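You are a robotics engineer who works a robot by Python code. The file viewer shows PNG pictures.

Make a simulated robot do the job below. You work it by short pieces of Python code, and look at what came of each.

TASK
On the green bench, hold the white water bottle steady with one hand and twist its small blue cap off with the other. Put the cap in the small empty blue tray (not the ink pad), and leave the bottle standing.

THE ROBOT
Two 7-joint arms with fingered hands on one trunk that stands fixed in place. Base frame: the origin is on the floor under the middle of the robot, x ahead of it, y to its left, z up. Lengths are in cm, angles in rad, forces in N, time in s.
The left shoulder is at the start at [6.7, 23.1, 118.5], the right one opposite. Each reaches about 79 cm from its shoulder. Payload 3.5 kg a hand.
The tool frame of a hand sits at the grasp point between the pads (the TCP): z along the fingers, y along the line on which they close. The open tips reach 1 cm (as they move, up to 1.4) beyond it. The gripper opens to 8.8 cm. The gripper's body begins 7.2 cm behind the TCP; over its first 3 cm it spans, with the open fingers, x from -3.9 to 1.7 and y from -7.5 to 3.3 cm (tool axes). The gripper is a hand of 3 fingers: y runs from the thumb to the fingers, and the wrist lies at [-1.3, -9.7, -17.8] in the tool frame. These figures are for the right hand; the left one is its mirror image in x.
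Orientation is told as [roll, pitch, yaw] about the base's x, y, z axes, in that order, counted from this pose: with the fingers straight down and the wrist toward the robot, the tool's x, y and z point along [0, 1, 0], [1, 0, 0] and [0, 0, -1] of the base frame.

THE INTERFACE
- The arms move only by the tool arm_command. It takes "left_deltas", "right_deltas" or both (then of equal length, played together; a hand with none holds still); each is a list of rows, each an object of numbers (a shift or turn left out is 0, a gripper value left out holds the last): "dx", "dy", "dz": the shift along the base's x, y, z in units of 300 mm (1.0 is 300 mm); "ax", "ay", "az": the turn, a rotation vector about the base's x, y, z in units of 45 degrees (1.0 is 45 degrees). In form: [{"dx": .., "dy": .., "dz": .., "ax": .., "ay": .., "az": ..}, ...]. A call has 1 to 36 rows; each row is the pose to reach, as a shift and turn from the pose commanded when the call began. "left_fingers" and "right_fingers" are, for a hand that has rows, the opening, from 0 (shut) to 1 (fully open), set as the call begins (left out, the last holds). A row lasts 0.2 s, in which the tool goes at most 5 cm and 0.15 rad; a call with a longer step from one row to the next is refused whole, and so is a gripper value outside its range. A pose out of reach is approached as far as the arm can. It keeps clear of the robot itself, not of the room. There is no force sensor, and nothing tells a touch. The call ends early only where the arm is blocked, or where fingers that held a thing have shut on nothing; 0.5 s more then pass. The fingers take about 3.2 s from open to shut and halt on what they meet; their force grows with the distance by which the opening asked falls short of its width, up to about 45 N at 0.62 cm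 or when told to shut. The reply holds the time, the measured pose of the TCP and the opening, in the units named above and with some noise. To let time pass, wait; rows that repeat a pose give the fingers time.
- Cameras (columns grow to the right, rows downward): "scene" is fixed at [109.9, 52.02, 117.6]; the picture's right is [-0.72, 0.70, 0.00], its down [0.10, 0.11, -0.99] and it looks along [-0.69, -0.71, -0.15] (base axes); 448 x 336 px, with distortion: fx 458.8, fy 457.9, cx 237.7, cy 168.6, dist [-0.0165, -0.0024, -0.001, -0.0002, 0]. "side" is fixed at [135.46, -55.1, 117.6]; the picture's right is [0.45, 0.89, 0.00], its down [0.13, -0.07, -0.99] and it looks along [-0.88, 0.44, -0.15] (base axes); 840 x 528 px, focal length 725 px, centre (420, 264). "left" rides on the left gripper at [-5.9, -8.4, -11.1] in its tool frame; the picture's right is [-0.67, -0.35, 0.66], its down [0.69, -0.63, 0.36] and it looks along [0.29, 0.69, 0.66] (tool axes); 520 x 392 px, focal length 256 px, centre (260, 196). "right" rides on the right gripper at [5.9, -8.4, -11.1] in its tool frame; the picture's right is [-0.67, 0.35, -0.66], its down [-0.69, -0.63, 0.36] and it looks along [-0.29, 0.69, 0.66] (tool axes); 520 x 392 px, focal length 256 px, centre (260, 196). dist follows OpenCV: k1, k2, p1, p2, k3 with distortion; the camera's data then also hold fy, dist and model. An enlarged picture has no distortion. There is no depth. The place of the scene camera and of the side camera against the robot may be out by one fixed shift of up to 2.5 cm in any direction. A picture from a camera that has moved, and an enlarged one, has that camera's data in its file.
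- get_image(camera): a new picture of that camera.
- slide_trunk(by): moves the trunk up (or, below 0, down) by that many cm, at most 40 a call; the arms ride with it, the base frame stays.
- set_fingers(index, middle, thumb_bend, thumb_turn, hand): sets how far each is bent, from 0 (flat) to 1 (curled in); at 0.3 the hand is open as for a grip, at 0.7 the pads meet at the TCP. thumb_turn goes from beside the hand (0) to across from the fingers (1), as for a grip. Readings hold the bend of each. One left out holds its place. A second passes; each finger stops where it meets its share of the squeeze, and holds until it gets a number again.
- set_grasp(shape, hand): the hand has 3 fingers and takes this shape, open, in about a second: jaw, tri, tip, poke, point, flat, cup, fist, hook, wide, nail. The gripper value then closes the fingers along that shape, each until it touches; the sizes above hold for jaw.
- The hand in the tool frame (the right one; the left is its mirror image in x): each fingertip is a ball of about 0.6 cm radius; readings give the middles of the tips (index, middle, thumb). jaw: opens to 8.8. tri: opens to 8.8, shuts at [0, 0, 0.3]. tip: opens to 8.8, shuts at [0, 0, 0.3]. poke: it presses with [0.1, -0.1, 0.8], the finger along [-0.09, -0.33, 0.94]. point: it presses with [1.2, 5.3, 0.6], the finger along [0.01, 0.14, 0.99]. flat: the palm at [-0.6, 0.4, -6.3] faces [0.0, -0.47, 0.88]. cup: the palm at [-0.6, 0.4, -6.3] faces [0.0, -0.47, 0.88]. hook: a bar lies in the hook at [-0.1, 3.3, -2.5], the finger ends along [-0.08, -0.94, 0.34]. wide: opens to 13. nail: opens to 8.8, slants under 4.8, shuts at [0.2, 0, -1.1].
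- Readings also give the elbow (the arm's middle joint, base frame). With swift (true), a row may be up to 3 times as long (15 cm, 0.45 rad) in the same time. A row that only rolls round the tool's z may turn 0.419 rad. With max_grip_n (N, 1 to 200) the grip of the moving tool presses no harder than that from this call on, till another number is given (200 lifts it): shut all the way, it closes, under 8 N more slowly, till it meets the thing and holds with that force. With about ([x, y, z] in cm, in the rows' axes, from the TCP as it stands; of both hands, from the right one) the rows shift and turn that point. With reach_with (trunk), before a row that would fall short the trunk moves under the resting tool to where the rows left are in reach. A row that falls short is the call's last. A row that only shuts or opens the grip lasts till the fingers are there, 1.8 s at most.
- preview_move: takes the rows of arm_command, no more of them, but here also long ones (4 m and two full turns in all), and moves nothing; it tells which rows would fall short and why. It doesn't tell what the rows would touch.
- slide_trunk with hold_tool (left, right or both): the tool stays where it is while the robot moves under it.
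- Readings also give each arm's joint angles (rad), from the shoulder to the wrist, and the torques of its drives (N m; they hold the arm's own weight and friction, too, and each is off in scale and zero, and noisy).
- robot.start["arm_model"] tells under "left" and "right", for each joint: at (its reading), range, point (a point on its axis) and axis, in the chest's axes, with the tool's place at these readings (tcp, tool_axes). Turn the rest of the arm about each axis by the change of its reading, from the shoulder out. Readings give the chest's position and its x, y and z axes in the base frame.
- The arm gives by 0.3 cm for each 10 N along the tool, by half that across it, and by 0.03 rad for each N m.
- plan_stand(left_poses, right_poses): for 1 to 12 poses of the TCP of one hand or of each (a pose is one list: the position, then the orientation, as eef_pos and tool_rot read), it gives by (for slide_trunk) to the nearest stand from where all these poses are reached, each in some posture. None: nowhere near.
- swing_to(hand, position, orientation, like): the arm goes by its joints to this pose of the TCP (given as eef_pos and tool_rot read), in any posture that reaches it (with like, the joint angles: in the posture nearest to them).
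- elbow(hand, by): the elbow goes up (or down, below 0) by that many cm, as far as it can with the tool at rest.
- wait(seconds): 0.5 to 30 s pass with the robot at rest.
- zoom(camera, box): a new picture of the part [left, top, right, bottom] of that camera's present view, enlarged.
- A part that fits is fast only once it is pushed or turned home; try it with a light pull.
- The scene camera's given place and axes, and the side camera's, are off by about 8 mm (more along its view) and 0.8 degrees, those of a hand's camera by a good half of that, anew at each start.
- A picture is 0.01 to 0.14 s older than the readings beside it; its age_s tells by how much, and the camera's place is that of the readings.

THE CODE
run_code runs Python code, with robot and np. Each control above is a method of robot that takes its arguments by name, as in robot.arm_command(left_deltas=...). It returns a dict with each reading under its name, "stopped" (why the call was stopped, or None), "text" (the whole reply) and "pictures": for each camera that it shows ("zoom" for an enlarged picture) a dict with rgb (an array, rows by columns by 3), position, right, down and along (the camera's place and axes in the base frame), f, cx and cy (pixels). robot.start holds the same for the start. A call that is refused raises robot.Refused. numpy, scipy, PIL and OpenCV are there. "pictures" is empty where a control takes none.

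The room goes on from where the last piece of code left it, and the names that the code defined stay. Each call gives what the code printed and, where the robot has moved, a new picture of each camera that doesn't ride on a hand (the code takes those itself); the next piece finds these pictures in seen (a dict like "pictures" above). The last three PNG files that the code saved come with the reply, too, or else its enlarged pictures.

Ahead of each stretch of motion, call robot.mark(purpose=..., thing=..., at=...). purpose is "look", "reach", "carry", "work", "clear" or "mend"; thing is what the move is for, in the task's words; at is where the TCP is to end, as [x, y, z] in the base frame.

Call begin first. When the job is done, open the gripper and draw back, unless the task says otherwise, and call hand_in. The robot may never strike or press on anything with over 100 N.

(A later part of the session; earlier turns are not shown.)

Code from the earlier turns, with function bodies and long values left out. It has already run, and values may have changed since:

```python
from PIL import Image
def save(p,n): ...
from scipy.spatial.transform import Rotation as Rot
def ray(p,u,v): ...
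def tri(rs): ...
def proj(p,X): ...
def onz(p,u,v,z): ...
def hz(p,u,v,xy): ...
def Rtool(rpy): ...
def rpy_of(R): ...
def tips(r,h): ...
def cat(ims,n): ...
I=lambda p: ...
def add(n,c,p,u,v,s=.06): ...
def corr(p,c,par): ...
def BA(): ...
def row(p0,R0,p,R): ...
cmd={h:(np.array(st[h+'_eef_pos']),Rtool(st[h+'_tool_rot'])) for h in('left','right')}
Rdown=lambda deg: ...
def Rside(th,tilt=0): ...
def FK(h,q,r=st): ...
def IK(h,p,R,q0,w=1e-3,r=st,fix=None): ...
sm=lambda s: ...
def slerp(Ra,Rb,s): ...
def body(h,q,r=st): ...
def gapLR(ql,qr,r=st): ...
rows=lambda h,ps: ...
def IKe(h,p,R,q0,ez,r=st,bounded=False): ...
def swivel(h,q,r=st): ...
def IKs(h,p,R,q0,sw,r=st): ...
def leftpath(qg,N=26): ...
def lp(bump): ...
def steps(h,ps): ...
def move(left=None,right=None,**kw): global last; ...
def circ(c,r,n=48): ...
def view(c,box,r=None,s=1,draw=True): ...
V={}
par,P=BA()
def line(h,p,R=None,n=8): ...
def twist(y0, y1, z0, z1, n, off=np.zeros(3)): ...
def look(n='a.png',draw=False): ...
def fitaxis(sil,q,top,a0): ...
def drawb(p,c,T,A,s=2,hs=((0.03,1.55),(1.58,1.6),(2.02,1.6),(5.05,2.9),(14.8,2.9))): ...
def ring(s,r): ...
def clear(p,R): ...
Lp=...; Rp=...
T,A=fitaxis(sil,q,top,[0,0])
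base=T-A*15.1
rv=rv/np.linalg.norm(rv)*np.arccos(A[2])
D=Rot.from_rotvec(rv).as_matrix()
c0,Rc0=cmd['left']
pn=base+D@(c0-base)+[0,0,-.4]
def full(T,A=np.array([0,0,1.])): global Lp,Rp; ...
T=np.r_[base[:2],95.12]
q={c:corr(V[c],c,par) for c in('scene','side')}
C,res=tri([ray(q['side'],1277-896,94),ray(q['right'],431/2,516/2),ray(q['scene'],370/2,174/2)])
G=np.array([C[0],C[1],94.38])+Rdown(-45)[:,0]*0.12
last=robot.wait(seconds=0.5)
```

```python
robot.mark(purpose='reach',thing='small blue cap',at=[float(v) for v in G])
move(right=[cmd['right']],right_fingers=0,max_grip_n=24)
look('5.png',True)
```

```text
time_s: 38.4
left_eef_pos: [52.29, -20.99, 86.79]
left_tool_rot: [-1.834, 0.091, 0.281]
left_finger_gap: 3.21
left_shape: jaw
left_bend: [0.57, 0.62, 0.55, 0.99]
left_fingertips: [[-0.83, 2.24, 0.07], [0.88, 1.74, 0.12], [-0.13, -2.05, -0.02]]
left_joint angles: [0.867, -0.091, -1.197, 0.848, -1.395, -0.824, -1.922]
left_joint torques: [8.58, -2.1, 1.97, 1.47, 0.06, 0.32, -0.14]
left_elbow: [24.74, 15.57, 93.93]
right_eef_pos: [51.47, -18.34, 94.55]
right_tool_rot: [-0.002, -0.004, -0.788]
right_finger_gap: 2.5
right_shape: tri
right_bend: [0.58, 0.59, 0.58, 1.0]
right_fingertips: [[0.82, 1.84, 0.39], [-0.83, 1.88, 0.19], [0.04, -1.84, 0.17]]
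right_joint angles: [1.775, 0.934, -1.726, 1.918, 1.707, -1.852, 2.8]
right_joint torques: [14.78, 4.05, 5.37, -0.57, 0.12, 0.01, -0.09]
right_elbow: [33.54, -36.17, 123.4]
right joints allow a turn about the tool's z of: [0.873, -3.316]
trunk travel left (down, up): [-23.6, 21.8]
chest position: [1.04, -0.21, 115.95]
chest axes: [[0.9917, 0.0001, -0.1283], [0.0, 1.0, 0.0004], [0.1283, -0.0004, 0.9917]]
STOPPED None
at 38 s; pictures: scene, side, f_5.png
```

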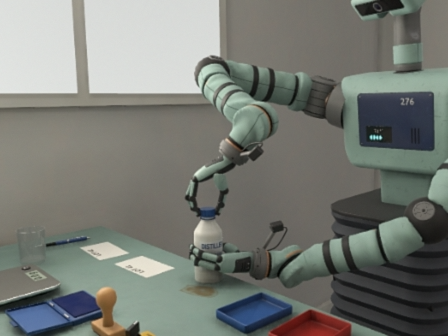

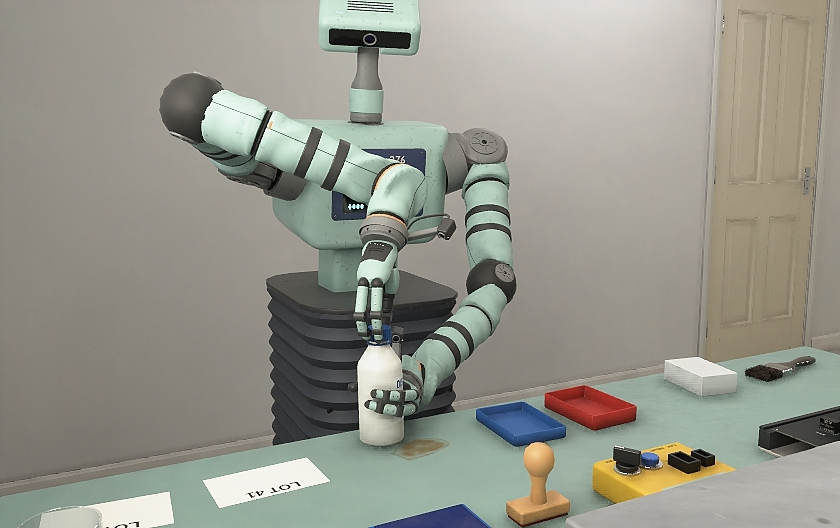

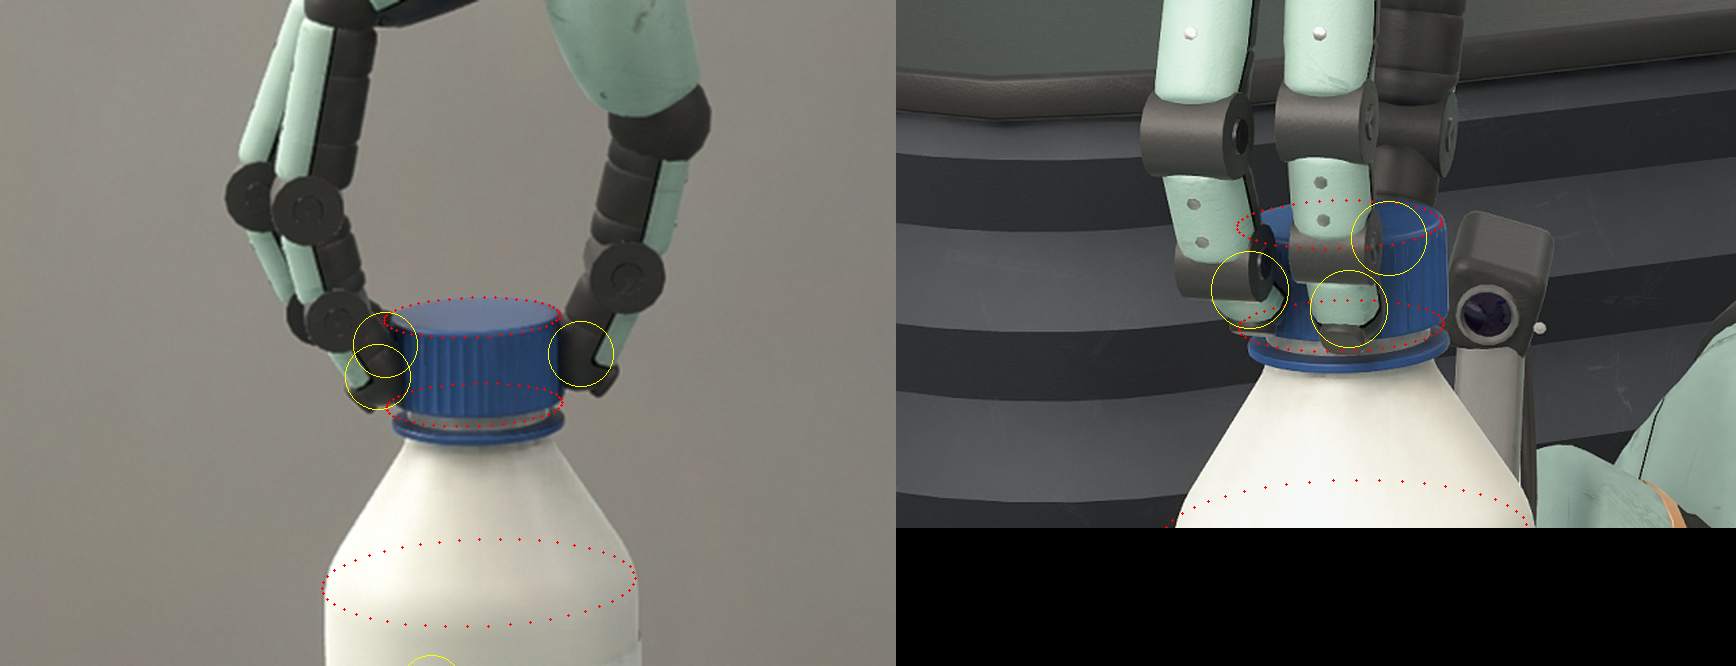

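```python
def wrench_tau(h,r): return np.array(r[h+'_joint torques'])
def brief(r):
    for h in('left','right'):print(h,r[h+'_eef_pos'],r[h+'_tool_rot'],r[h+'_finger_gap'],r[h+'_fingertips'],r[h+'_joint torques'])
    print(r['right_joint angles'],r['time_s'],r['stopped'])
def move(left=None,right=None,**kw):
    global last
    a={}
    if left:a['left_deltas']=rows('left',left)
    if right:a['right_deltas']=rows('right',right)
    last=robot.arm_command(**a,**kw)
    if left:cmd['left']=(np.array(left[-1][0]),left[-1][1])
    if right:cmd['right']=(np.array(right[-1][0]),right[-1][1])
    brief(last);return last
def capviews():
    return [view('right',[175,205,285,300],s=1,draw=False)[1],view('left',[315,85,425,190],s=1,draw=False)[1],view('left',[170,130,330,280],s=1,draw=False)[1]]
def stack(rs,n):
    W=max(sum(i.width for i in r) for r in rs);o=Image.new('RGB',(W,sum(r[0].height for r in rs)));y=0
    for r in rs:
        x=0
        for i in r:o.paste(i,(x,y));x+=i.width
        y+=r[0].height
    o.save(n)
cv0=capviews();g0=last
robot.mark(purpose='work',thing='small blue cap',at=[float(v) for v in G])
move(right=line('right',G,Rdown(-25),6))
cv1=capviews();stack([cv0,cv1],'c.png')
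look('6.png',True)
```

```text
left [52.31, -20.9, 86.92] [-1.831, 0.078, 0.289] 3.3 [[-0.25, 2.26, 0.05], [0.74, 1.59, 0.09], [-0.13, -2.05, -0.02]] [5.7, -3.18, -0.09, 0.86, 0.44, 1.78, -0.13]
right [51.39, -18.4, 94.49] [-0.005, -0.005, -0.45] 2.47 [[0.62, 1.98, 0.43], [-0.91, 1.8, 0.17], [0.58, -1.62, 0.11]] [15.98, 1.77, 7.33, 1.03, -0.23, 0.66, -0.16]
[1.684, 1.045, -1.641, 2.014, 1.466, -1.67, 2.421] 40.1 None
at 40 s; pictures: scene, side, c.png, f_6.png
```

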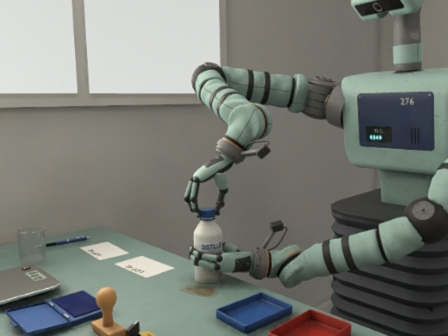

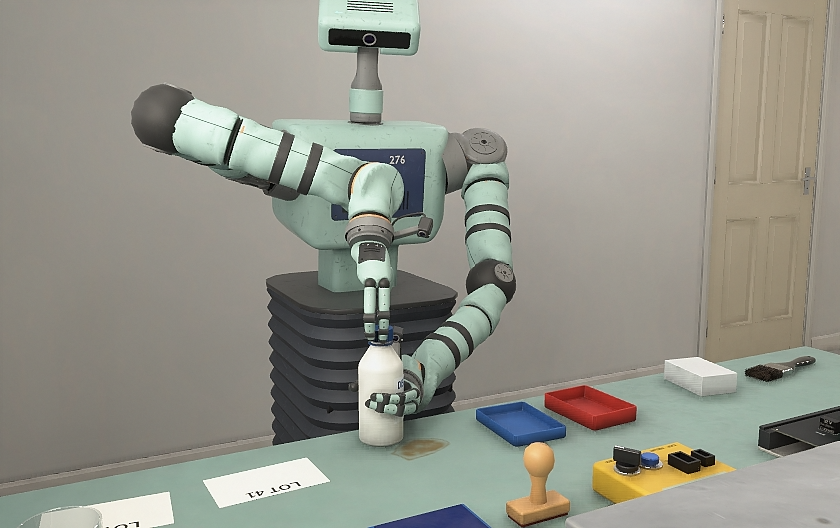

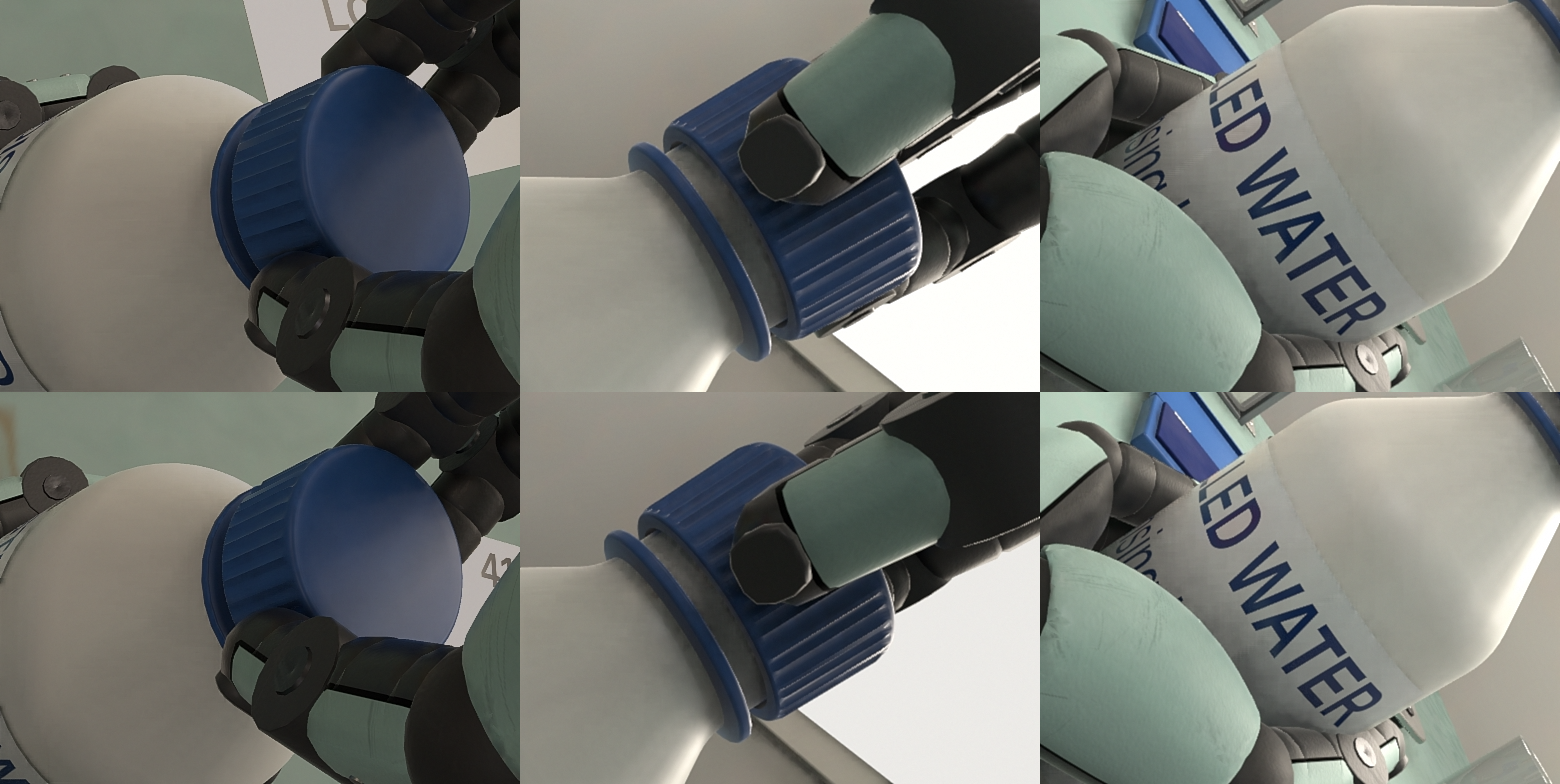

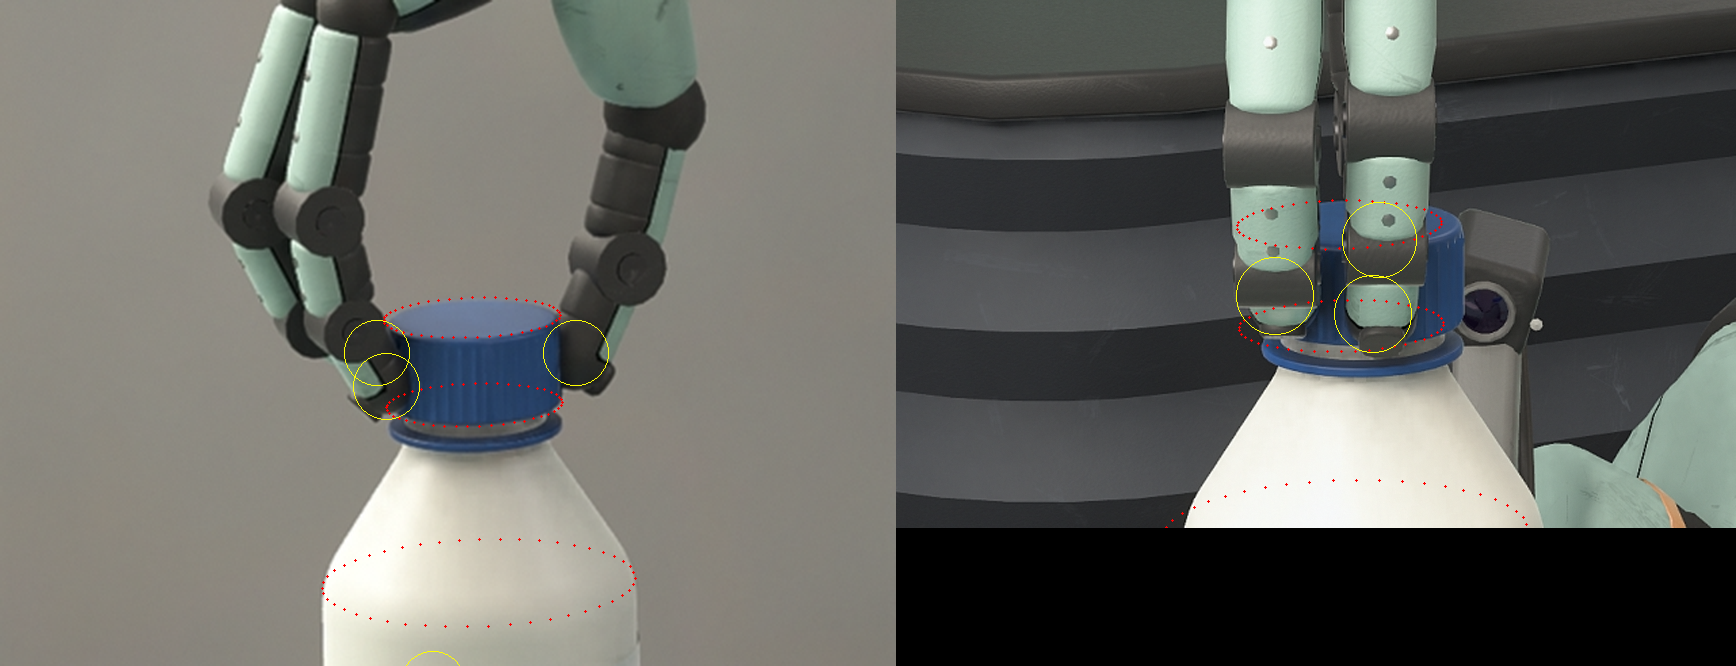

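```python
def lag(r):
    t=np.array(r['right_fingertips']);d=(t[0]+t[1])/2-t[2];return round(np.degrees(np.arctan2(-d[0],d[1])),1)
g1=last
move(right=line('right',G,Rdown(-10),5));print('lag',lag(g0),lag(g1),lag(last))
cv2=capviews();stack([cv1,cv2],'c.png')
look('7.png',True)
```

```text
left [52.12, -20.62, 87.09] [-1.836, 0.084, 0.289] 3.22 [[-0.47, 2.06, 0.12], [0.74, 1.59, 0.09], [-0.13, -2.05, -0.02]] [8.04, -1.96, 0.91, -0.5, 0.98, 2.26, -0.2]
right [51.71, -18.48, 94.74] [-0.007, -0.004, -0.177] 1.47 [[0.8, 1.0, 0.21], [-0.71, 1.02, 0.03], [-0.72, 0.3, -0.51]] [13.64, -1.62, 6.83, 4.09, 0.92, 2.07, -0.01]
[1.618, 1.131, -1.583, 2.046, 1.326, -1.457, 2.061] 41.6 None
lag 0.7 11.7 -47.1
at 42 s; pictures: scene, side, c.png, f_7.png
```

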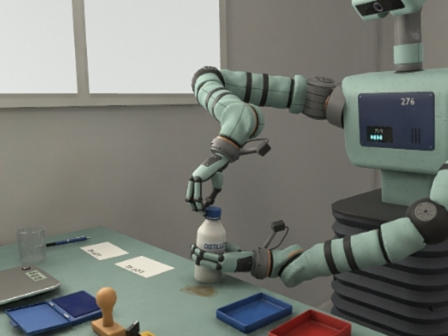

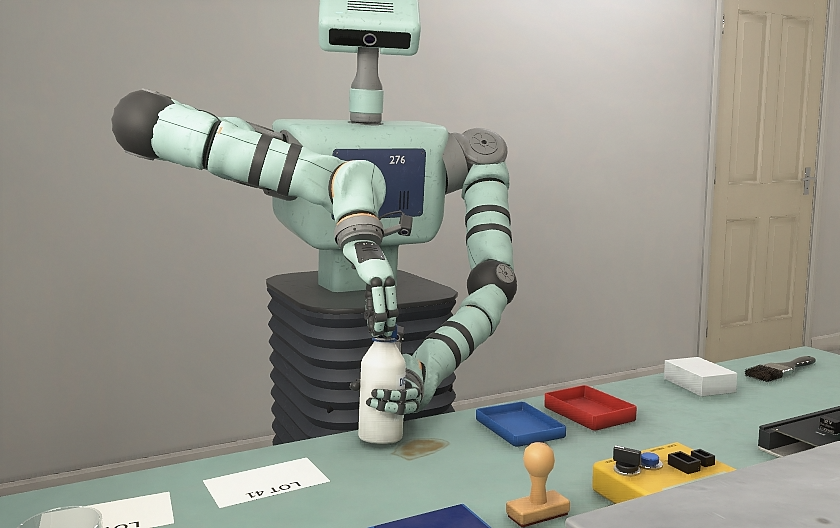

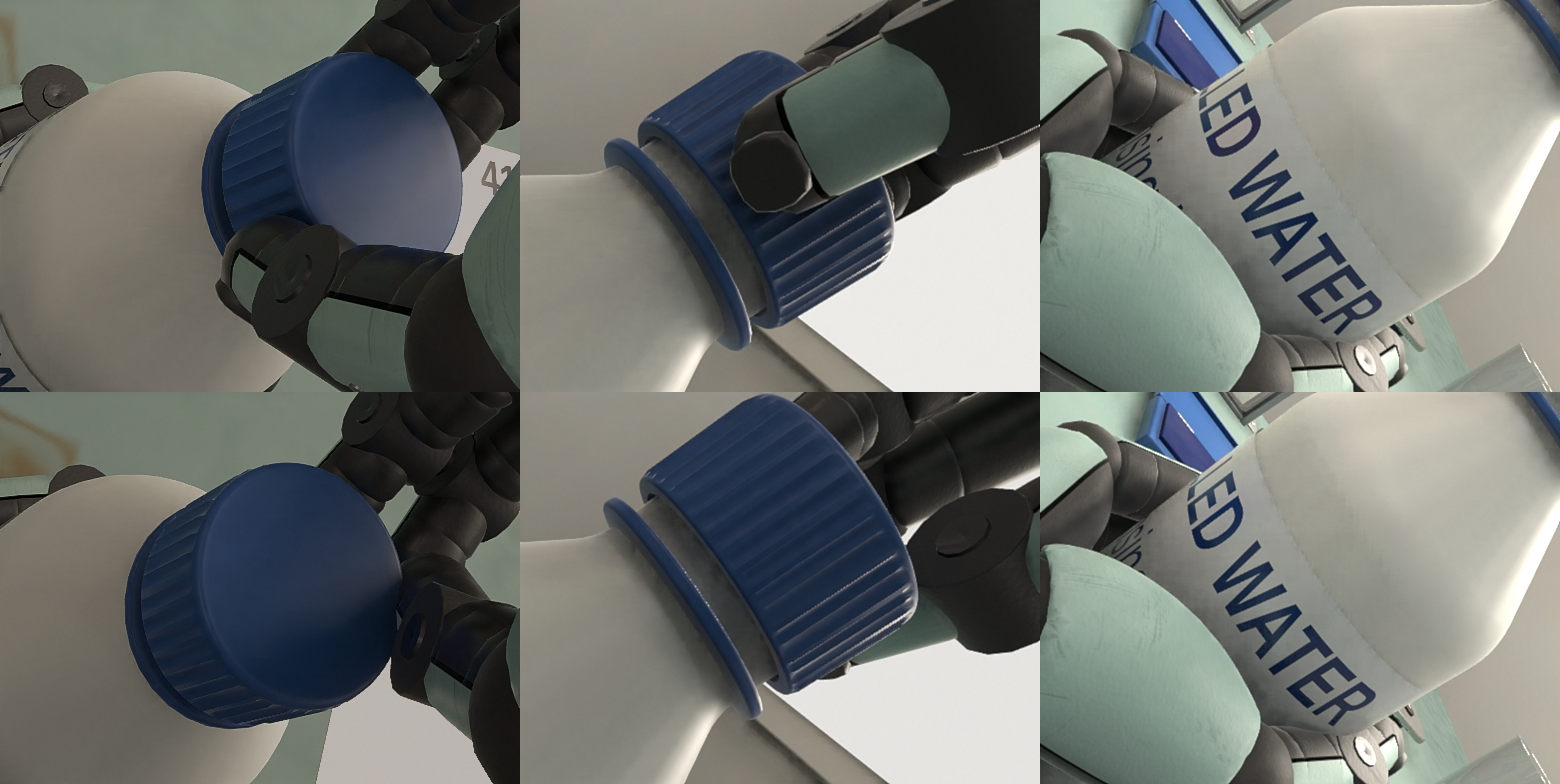

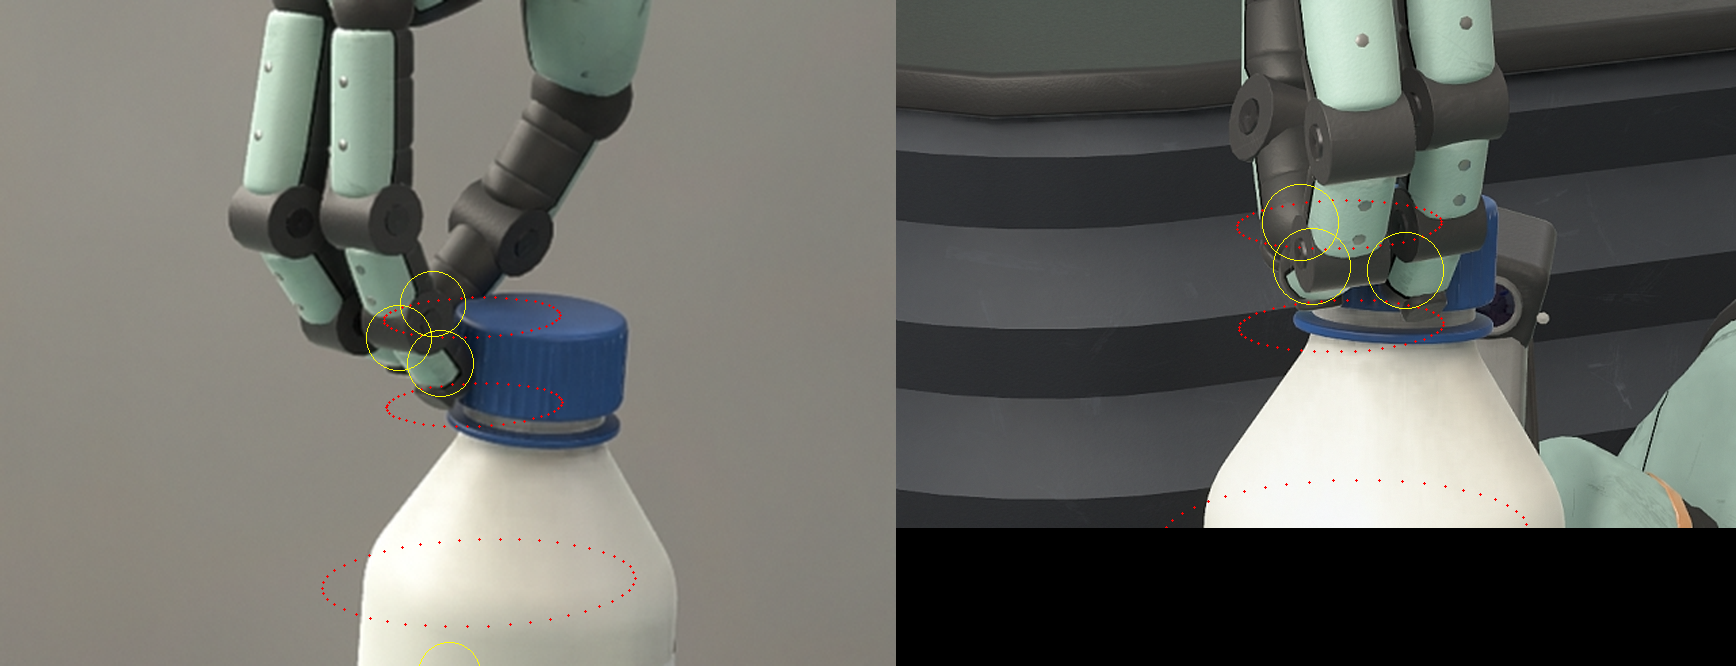

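```python
g2=last
robot.mark(purpose='mend',thing='small blue cap',at=[float(v) for v in G+[.3,-.3,3.5]])
move(right=[(G+np.array([.3,-.3,3.5])*s,Rdown(-10)) for s in(.2,.45,.7,.9,1)],right_fingers=0.7)
full(np.r_[C[:2],95.1])
```

```text
left [52.5, -21.0, 86.85] [-1.827, 0.087, 0.282] 3.21 [[-0.47, 2.06, 0.12], [0.92, 1.57, 0.11], [-0.13, -2.05, -0.02]] [7.42, -0.9, 1.65, 1.97, 0.28, 0.43, 0.0]
right [51.75, -18.56, 97.97] [-0.003, 0.002, -0.172] 6.18 [[0.71, 3.69, 0.25], [-0.74, 3.53, 0.32], [-0.07, -3.81, 0.38]] [14.14, 4.34, 6.18, -0.55, -0.2, -0.13, -0.05]
[1.682, 1.169, -1.553, 2.058, 1.428, -1.484, 2.016] 43.0 None
at 43 s; pictures: scene, side, a.png, b.png, c.png
```

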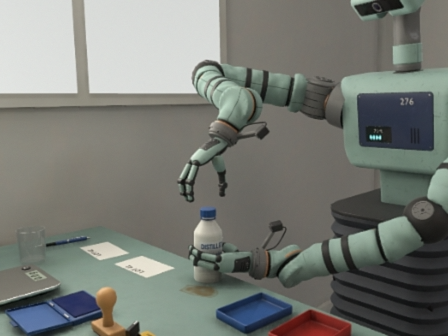

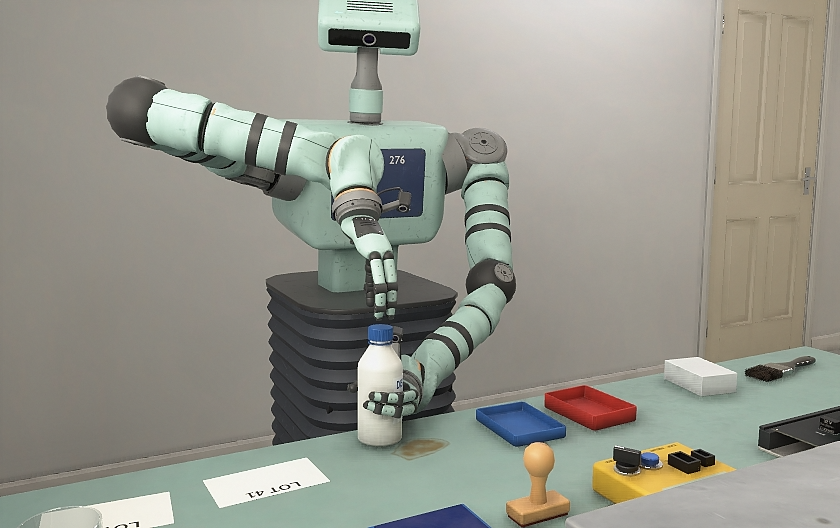

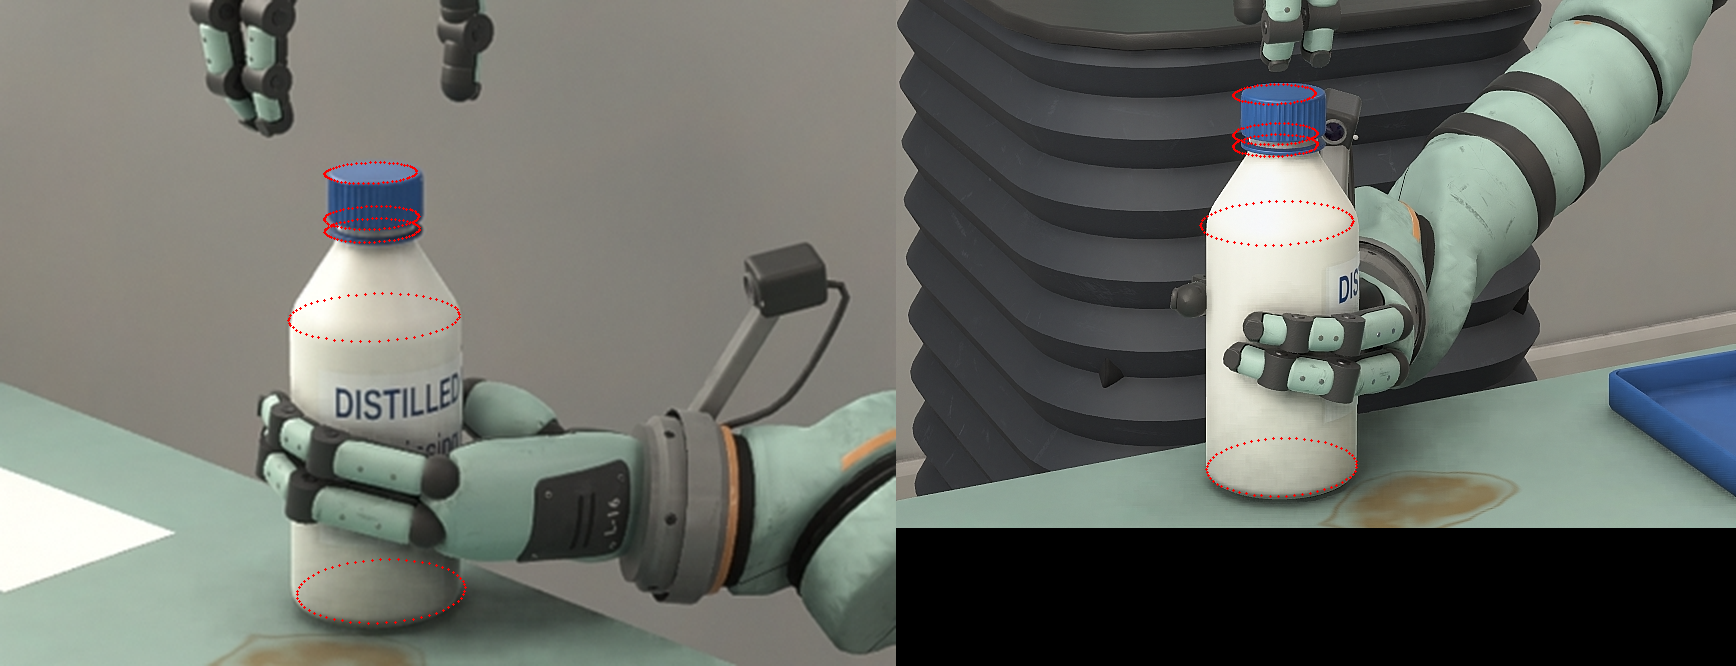

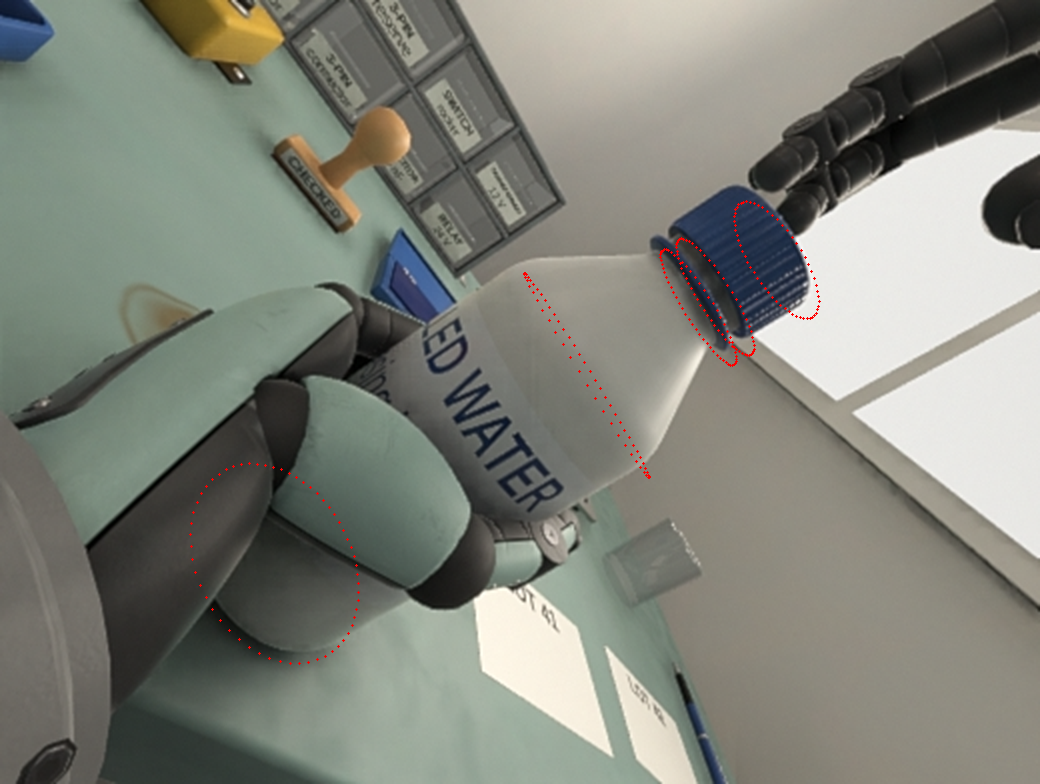

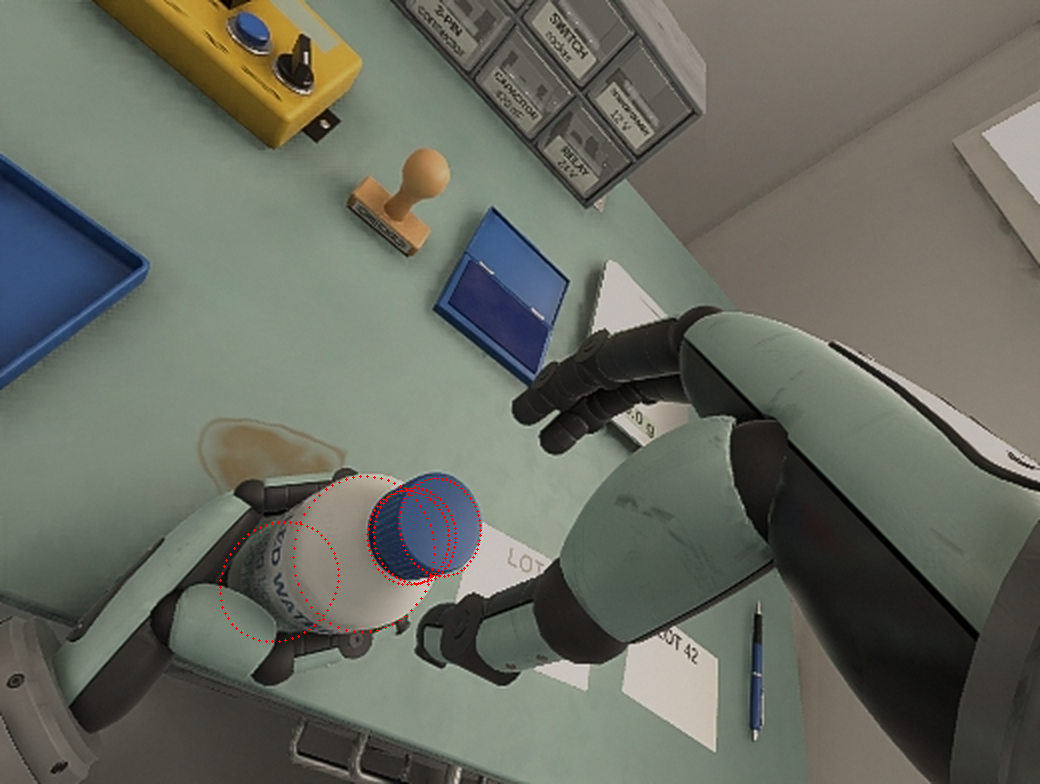

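```python
def Jac(h,r,pt):
    q=np.array(r[h+'_joint angles']);p,R,_=FK(h,q,r);loc=R.T@(np.array(pt)-np.array(r[h+'_eef_pos']));J=[]
    for i in range(7):
        d=np.zeros(7);d[i]=1e-4;p2,R2,_=FK(h,q+d,r)
        W_=R2@np.linalg.inv(R);J.append(np.r_[((p2+R2@loc)-(p+R@loc))/100,(W_[2,1]-W_[1,2])/2,(W_[0,2]-W_[2,0])/2,(W_[1,0]-W_[0,1])/2]/1e-4)
    return np.array(J)
def wrench(h,r,tau0,pt):
    J=Jac(h,r,pt);sg=np.array([.9,.9,.5,.5,.12,.12,.04]);pri=np.array([30,30,30,.08,.08,2])
    A_=np.vstack([J/sg[:,None],np.diag(1/pri)]);b=np.r_[(np.array(r[h+'_joint torques'])-tau0)/sg,np.zeros(6)]
    x=np.linalg.lstsq(A_,b,rcond=None)[0];return x,np.sqrt(np.diag(np.linalg.inv(A_.T@A_))),A_@x-b
g3=last
t45=np.array([15.1,4.7,5.8,-1.0,-.28,-.36,0]);t10=np.array(g3['right_joint torques'])
for g,t0 in((g0,t45),(g1,t45*.43+t10*.57),(g2,t10)):
    print(*wrench('right',g,t0,[51.5,-18.35,94.3]),sep='\n')
    print('L',*wrench('left',g,np.array([8.5,-2.2,1.35,1.85,-.05,.37,-.2]),[51.5,-18.35,94.3])[:2])
```

```text
[-1.25  0.99 -1.77  0.01  0.01  0.06]
[1.03 0.77 1.43 0.08 0.08 0.07]
[-0.64 -0.21  0.24  0.56 -0.17 -0.26  0.11 -0.04  0.03 -0.06  0.07  0.15  0.03]
L [ 0.97  0.21  0.37  0.   -0.01  0.06] [1.29 1.1  0.96 0.08 0.08 0.19]
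[-0.74  5.45  0.65 -0.   -0.01  0.31]
[1.15 0.74 1.48 0.08 0.08 0.07]
[-0.44  0.12  0.51 -0.43  0.18  0.03 -0.07 -0.02  0.18  0.02 -0.04 -0.11  0.15]
L [ 2.33 -2.32 -5.87 -0.05  0.06 -0.66] [1.29 1.1  0.96 0.08 0.08 0.19]
[-4.51 10.68 -2.84 -0.01 -0.02  0.26]
[1.2  0.74 1.54 0.08 0.08 0.07]
[-0.05  0.16  0.46 -0.96  0.44  0.2  -0.14 -0.15  0.36 -0.09 -0.09 -0.23  0.13]
L [ 9.19 -6.65 -5.76 -0.02  0.02 -0.44] [1.3  1.11 0.94 0.08 0.08 0.19]
at 43 s; pictures: none, as the robot has not moved
```

```python
q={c:corr(V[c],c,par) for c in('scene','side')};q['right']=corr(Rp,'right',par)
C,res=tri([ray(q['side'],1283-896,93),ray(q['right'],442/2,524/2),ray(q['scene'],376/2,173/2)]);print(C,res)
Y0=-30
G=np.array([C[0]+.03,C[1]-.03,94.28])+Rdown(Y0)[:,0]*0.1
robot.mark(purpose='mend',thing='small blue cap',at=[float(v) for v in G])
move(right=line('right',G,Rdown(Y0),6))
f30=last
move(right=[cmd['right']],right_fingers=0,max_grip_n=200)
look('8.png',True)
```

```text
[ 51.59 -18.24  95.13] [array([-0.05, -0.09,  0.03]), array([ 0.01,  0.13, -0.06]), array([ 0.03, -0.04,  0.02])]
left [52.49, -20.99, 86.85] [-1.827, 0.087, 0.282] 3.21 [[-0.47, 2.06, 0.12], [0.92, 1.57, 0.11], [-0.13, -2.05, -0.02]] [7.77, -1.45, 1.6, 1.54, 0.27, 0.44, -0.03]
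right [51.64, -18.16, 94.41] [-0.001, -0.002, -0.522] 6.17 [[0.71, 3.69, 0.25], [-0.74, 3.53, 0.32], [-0.07, -3.81, 0.38]] [14.36, 3.87, 6.05, -0.48, -0.29, -0.23, 0.0]
[1.696, 1.014, -1.651, 1.991, 1.513, -1.719, 2.512] 45.2 None
left [52.3, -20.95, 86.93] [-1.827, 0.088, 0.279] 3.21 [[-0.47, 2.06, 0.12], [0.92, 1.57, 0.11], [-0.13, -2.05, -0.02]] [7.14, -2.04, 0.89, 2.07, 0.07, 0.56, -0.16]
right [51.59, -18.18, 94.38] [0.001, -0.003, -0.521] 1.88 [[0.76, 1.81, 0.26], [-0.81, 1.51, 0.34], [0.01, -1.77, 0.18]] [15.7, 4.13, 6.42, -0.63, -0.44, -0.09, 0.04]
[1.695, 1.014, -1.651, 1.993, 1.51, -1.719, 2.512] 47.5 None
at 48 s; pictures: scene, side, f_8.png
```

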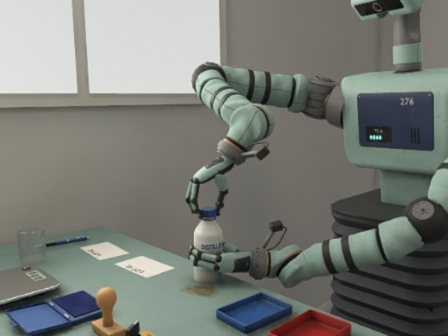

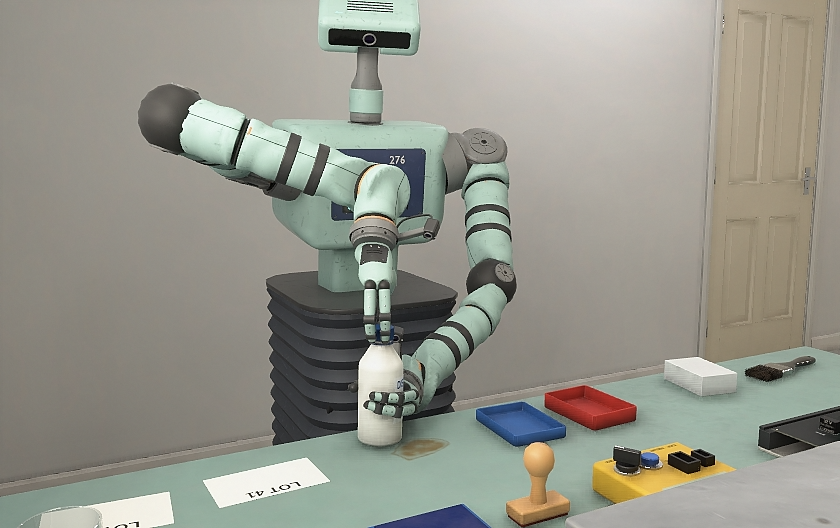

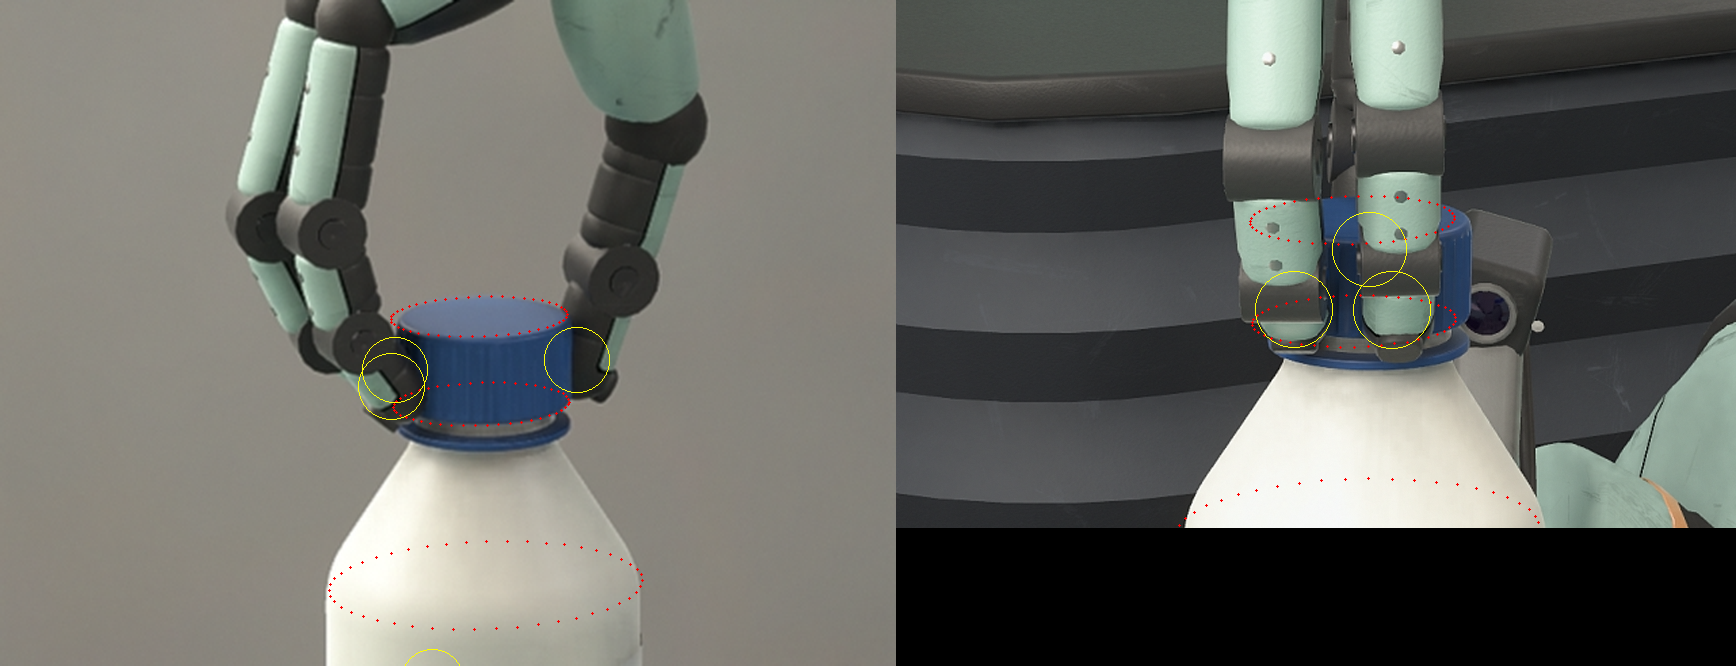

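```python
t30=np.array(f30['right_joint torques'])
cvs=[capviews()];h0=last;log=[last]
robot.mark(purpose='work',thing='small blue cap',at=[float(v) for v in G])
for y,n in((-16,4),(-9,3)):
    move(right=line('right',G,Rdown(y),n));log.append(last)
    k=(y+30)/20
    print('yaw',y,'lag',lag(last),wrench('right',last,t30*(1-k)+t10*k,[51.6,-18.1,94.2])[0])
    cvs.append(capviews())
    if last['right_finger_gap']<h0['right_finger_gap']-.3:break
stack(cvs,'c.png');look('9.png',True)
```

```text
left [52.51, -20.96, 86.87] [-1.828, 0.087, 0.284] 3.21 [[-0.47, 2.06, 0.12], [0.92, 1.57, 0.11], [-0.13, -2.05, -0.02]] [6.98, -2.66, 0.15, 1.82, 0.04, 1.23, -0.22]
right [51.63, -18.12, 94.4] [-0.003, -0.007, -0.285] 1.73 [[0.94, 1.83, 0.37], [-0.86, 1.4, 0.28], [0.56, -1.71, 0.21]] [15.2, 2.99, 8.02, 0.67, -0.44, 0.73, -0.06]
[1.637, 1.091, -1.6, 2.042, 1.368, -1.555, 2.222] 48.6 None
yaw -16 lag 8.9 [ 0.64  5.19  1.17  0.01 -0.    0.24]
left [52.52, -20.99, 86.89] [-1.83, 0.085, 0.288] 3.22 [[-0.42, 2.1, 0.16], [0.92, 1.57, 0.11], [-0.13, -2.05, -0.02]] [6.51, -2.55, 0.08, 1.44, 0.09, 1.19, -0.11]
right [51.62, -18.21, 94.4] [-0.004, -0.004, -0.163] 1.72 [[0.84, 1.77, 0.25], [-0.86, 1.4, 0.28], [0.72, -1.72, 0.15]] [15.18, 1.87, 6.93, 1.24, -0.22, 0.66, -0.13]
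[1.607, 1.129, -1.576, 2.053, 1.312, -1.456, 2.058] 49.7 None
yaw -9 lag 12.5 [-0.23  4.47  0.13 -0.01 -0.02  0.26]
at 50 s; pictures: scene, side, c.png, f_9.png
```

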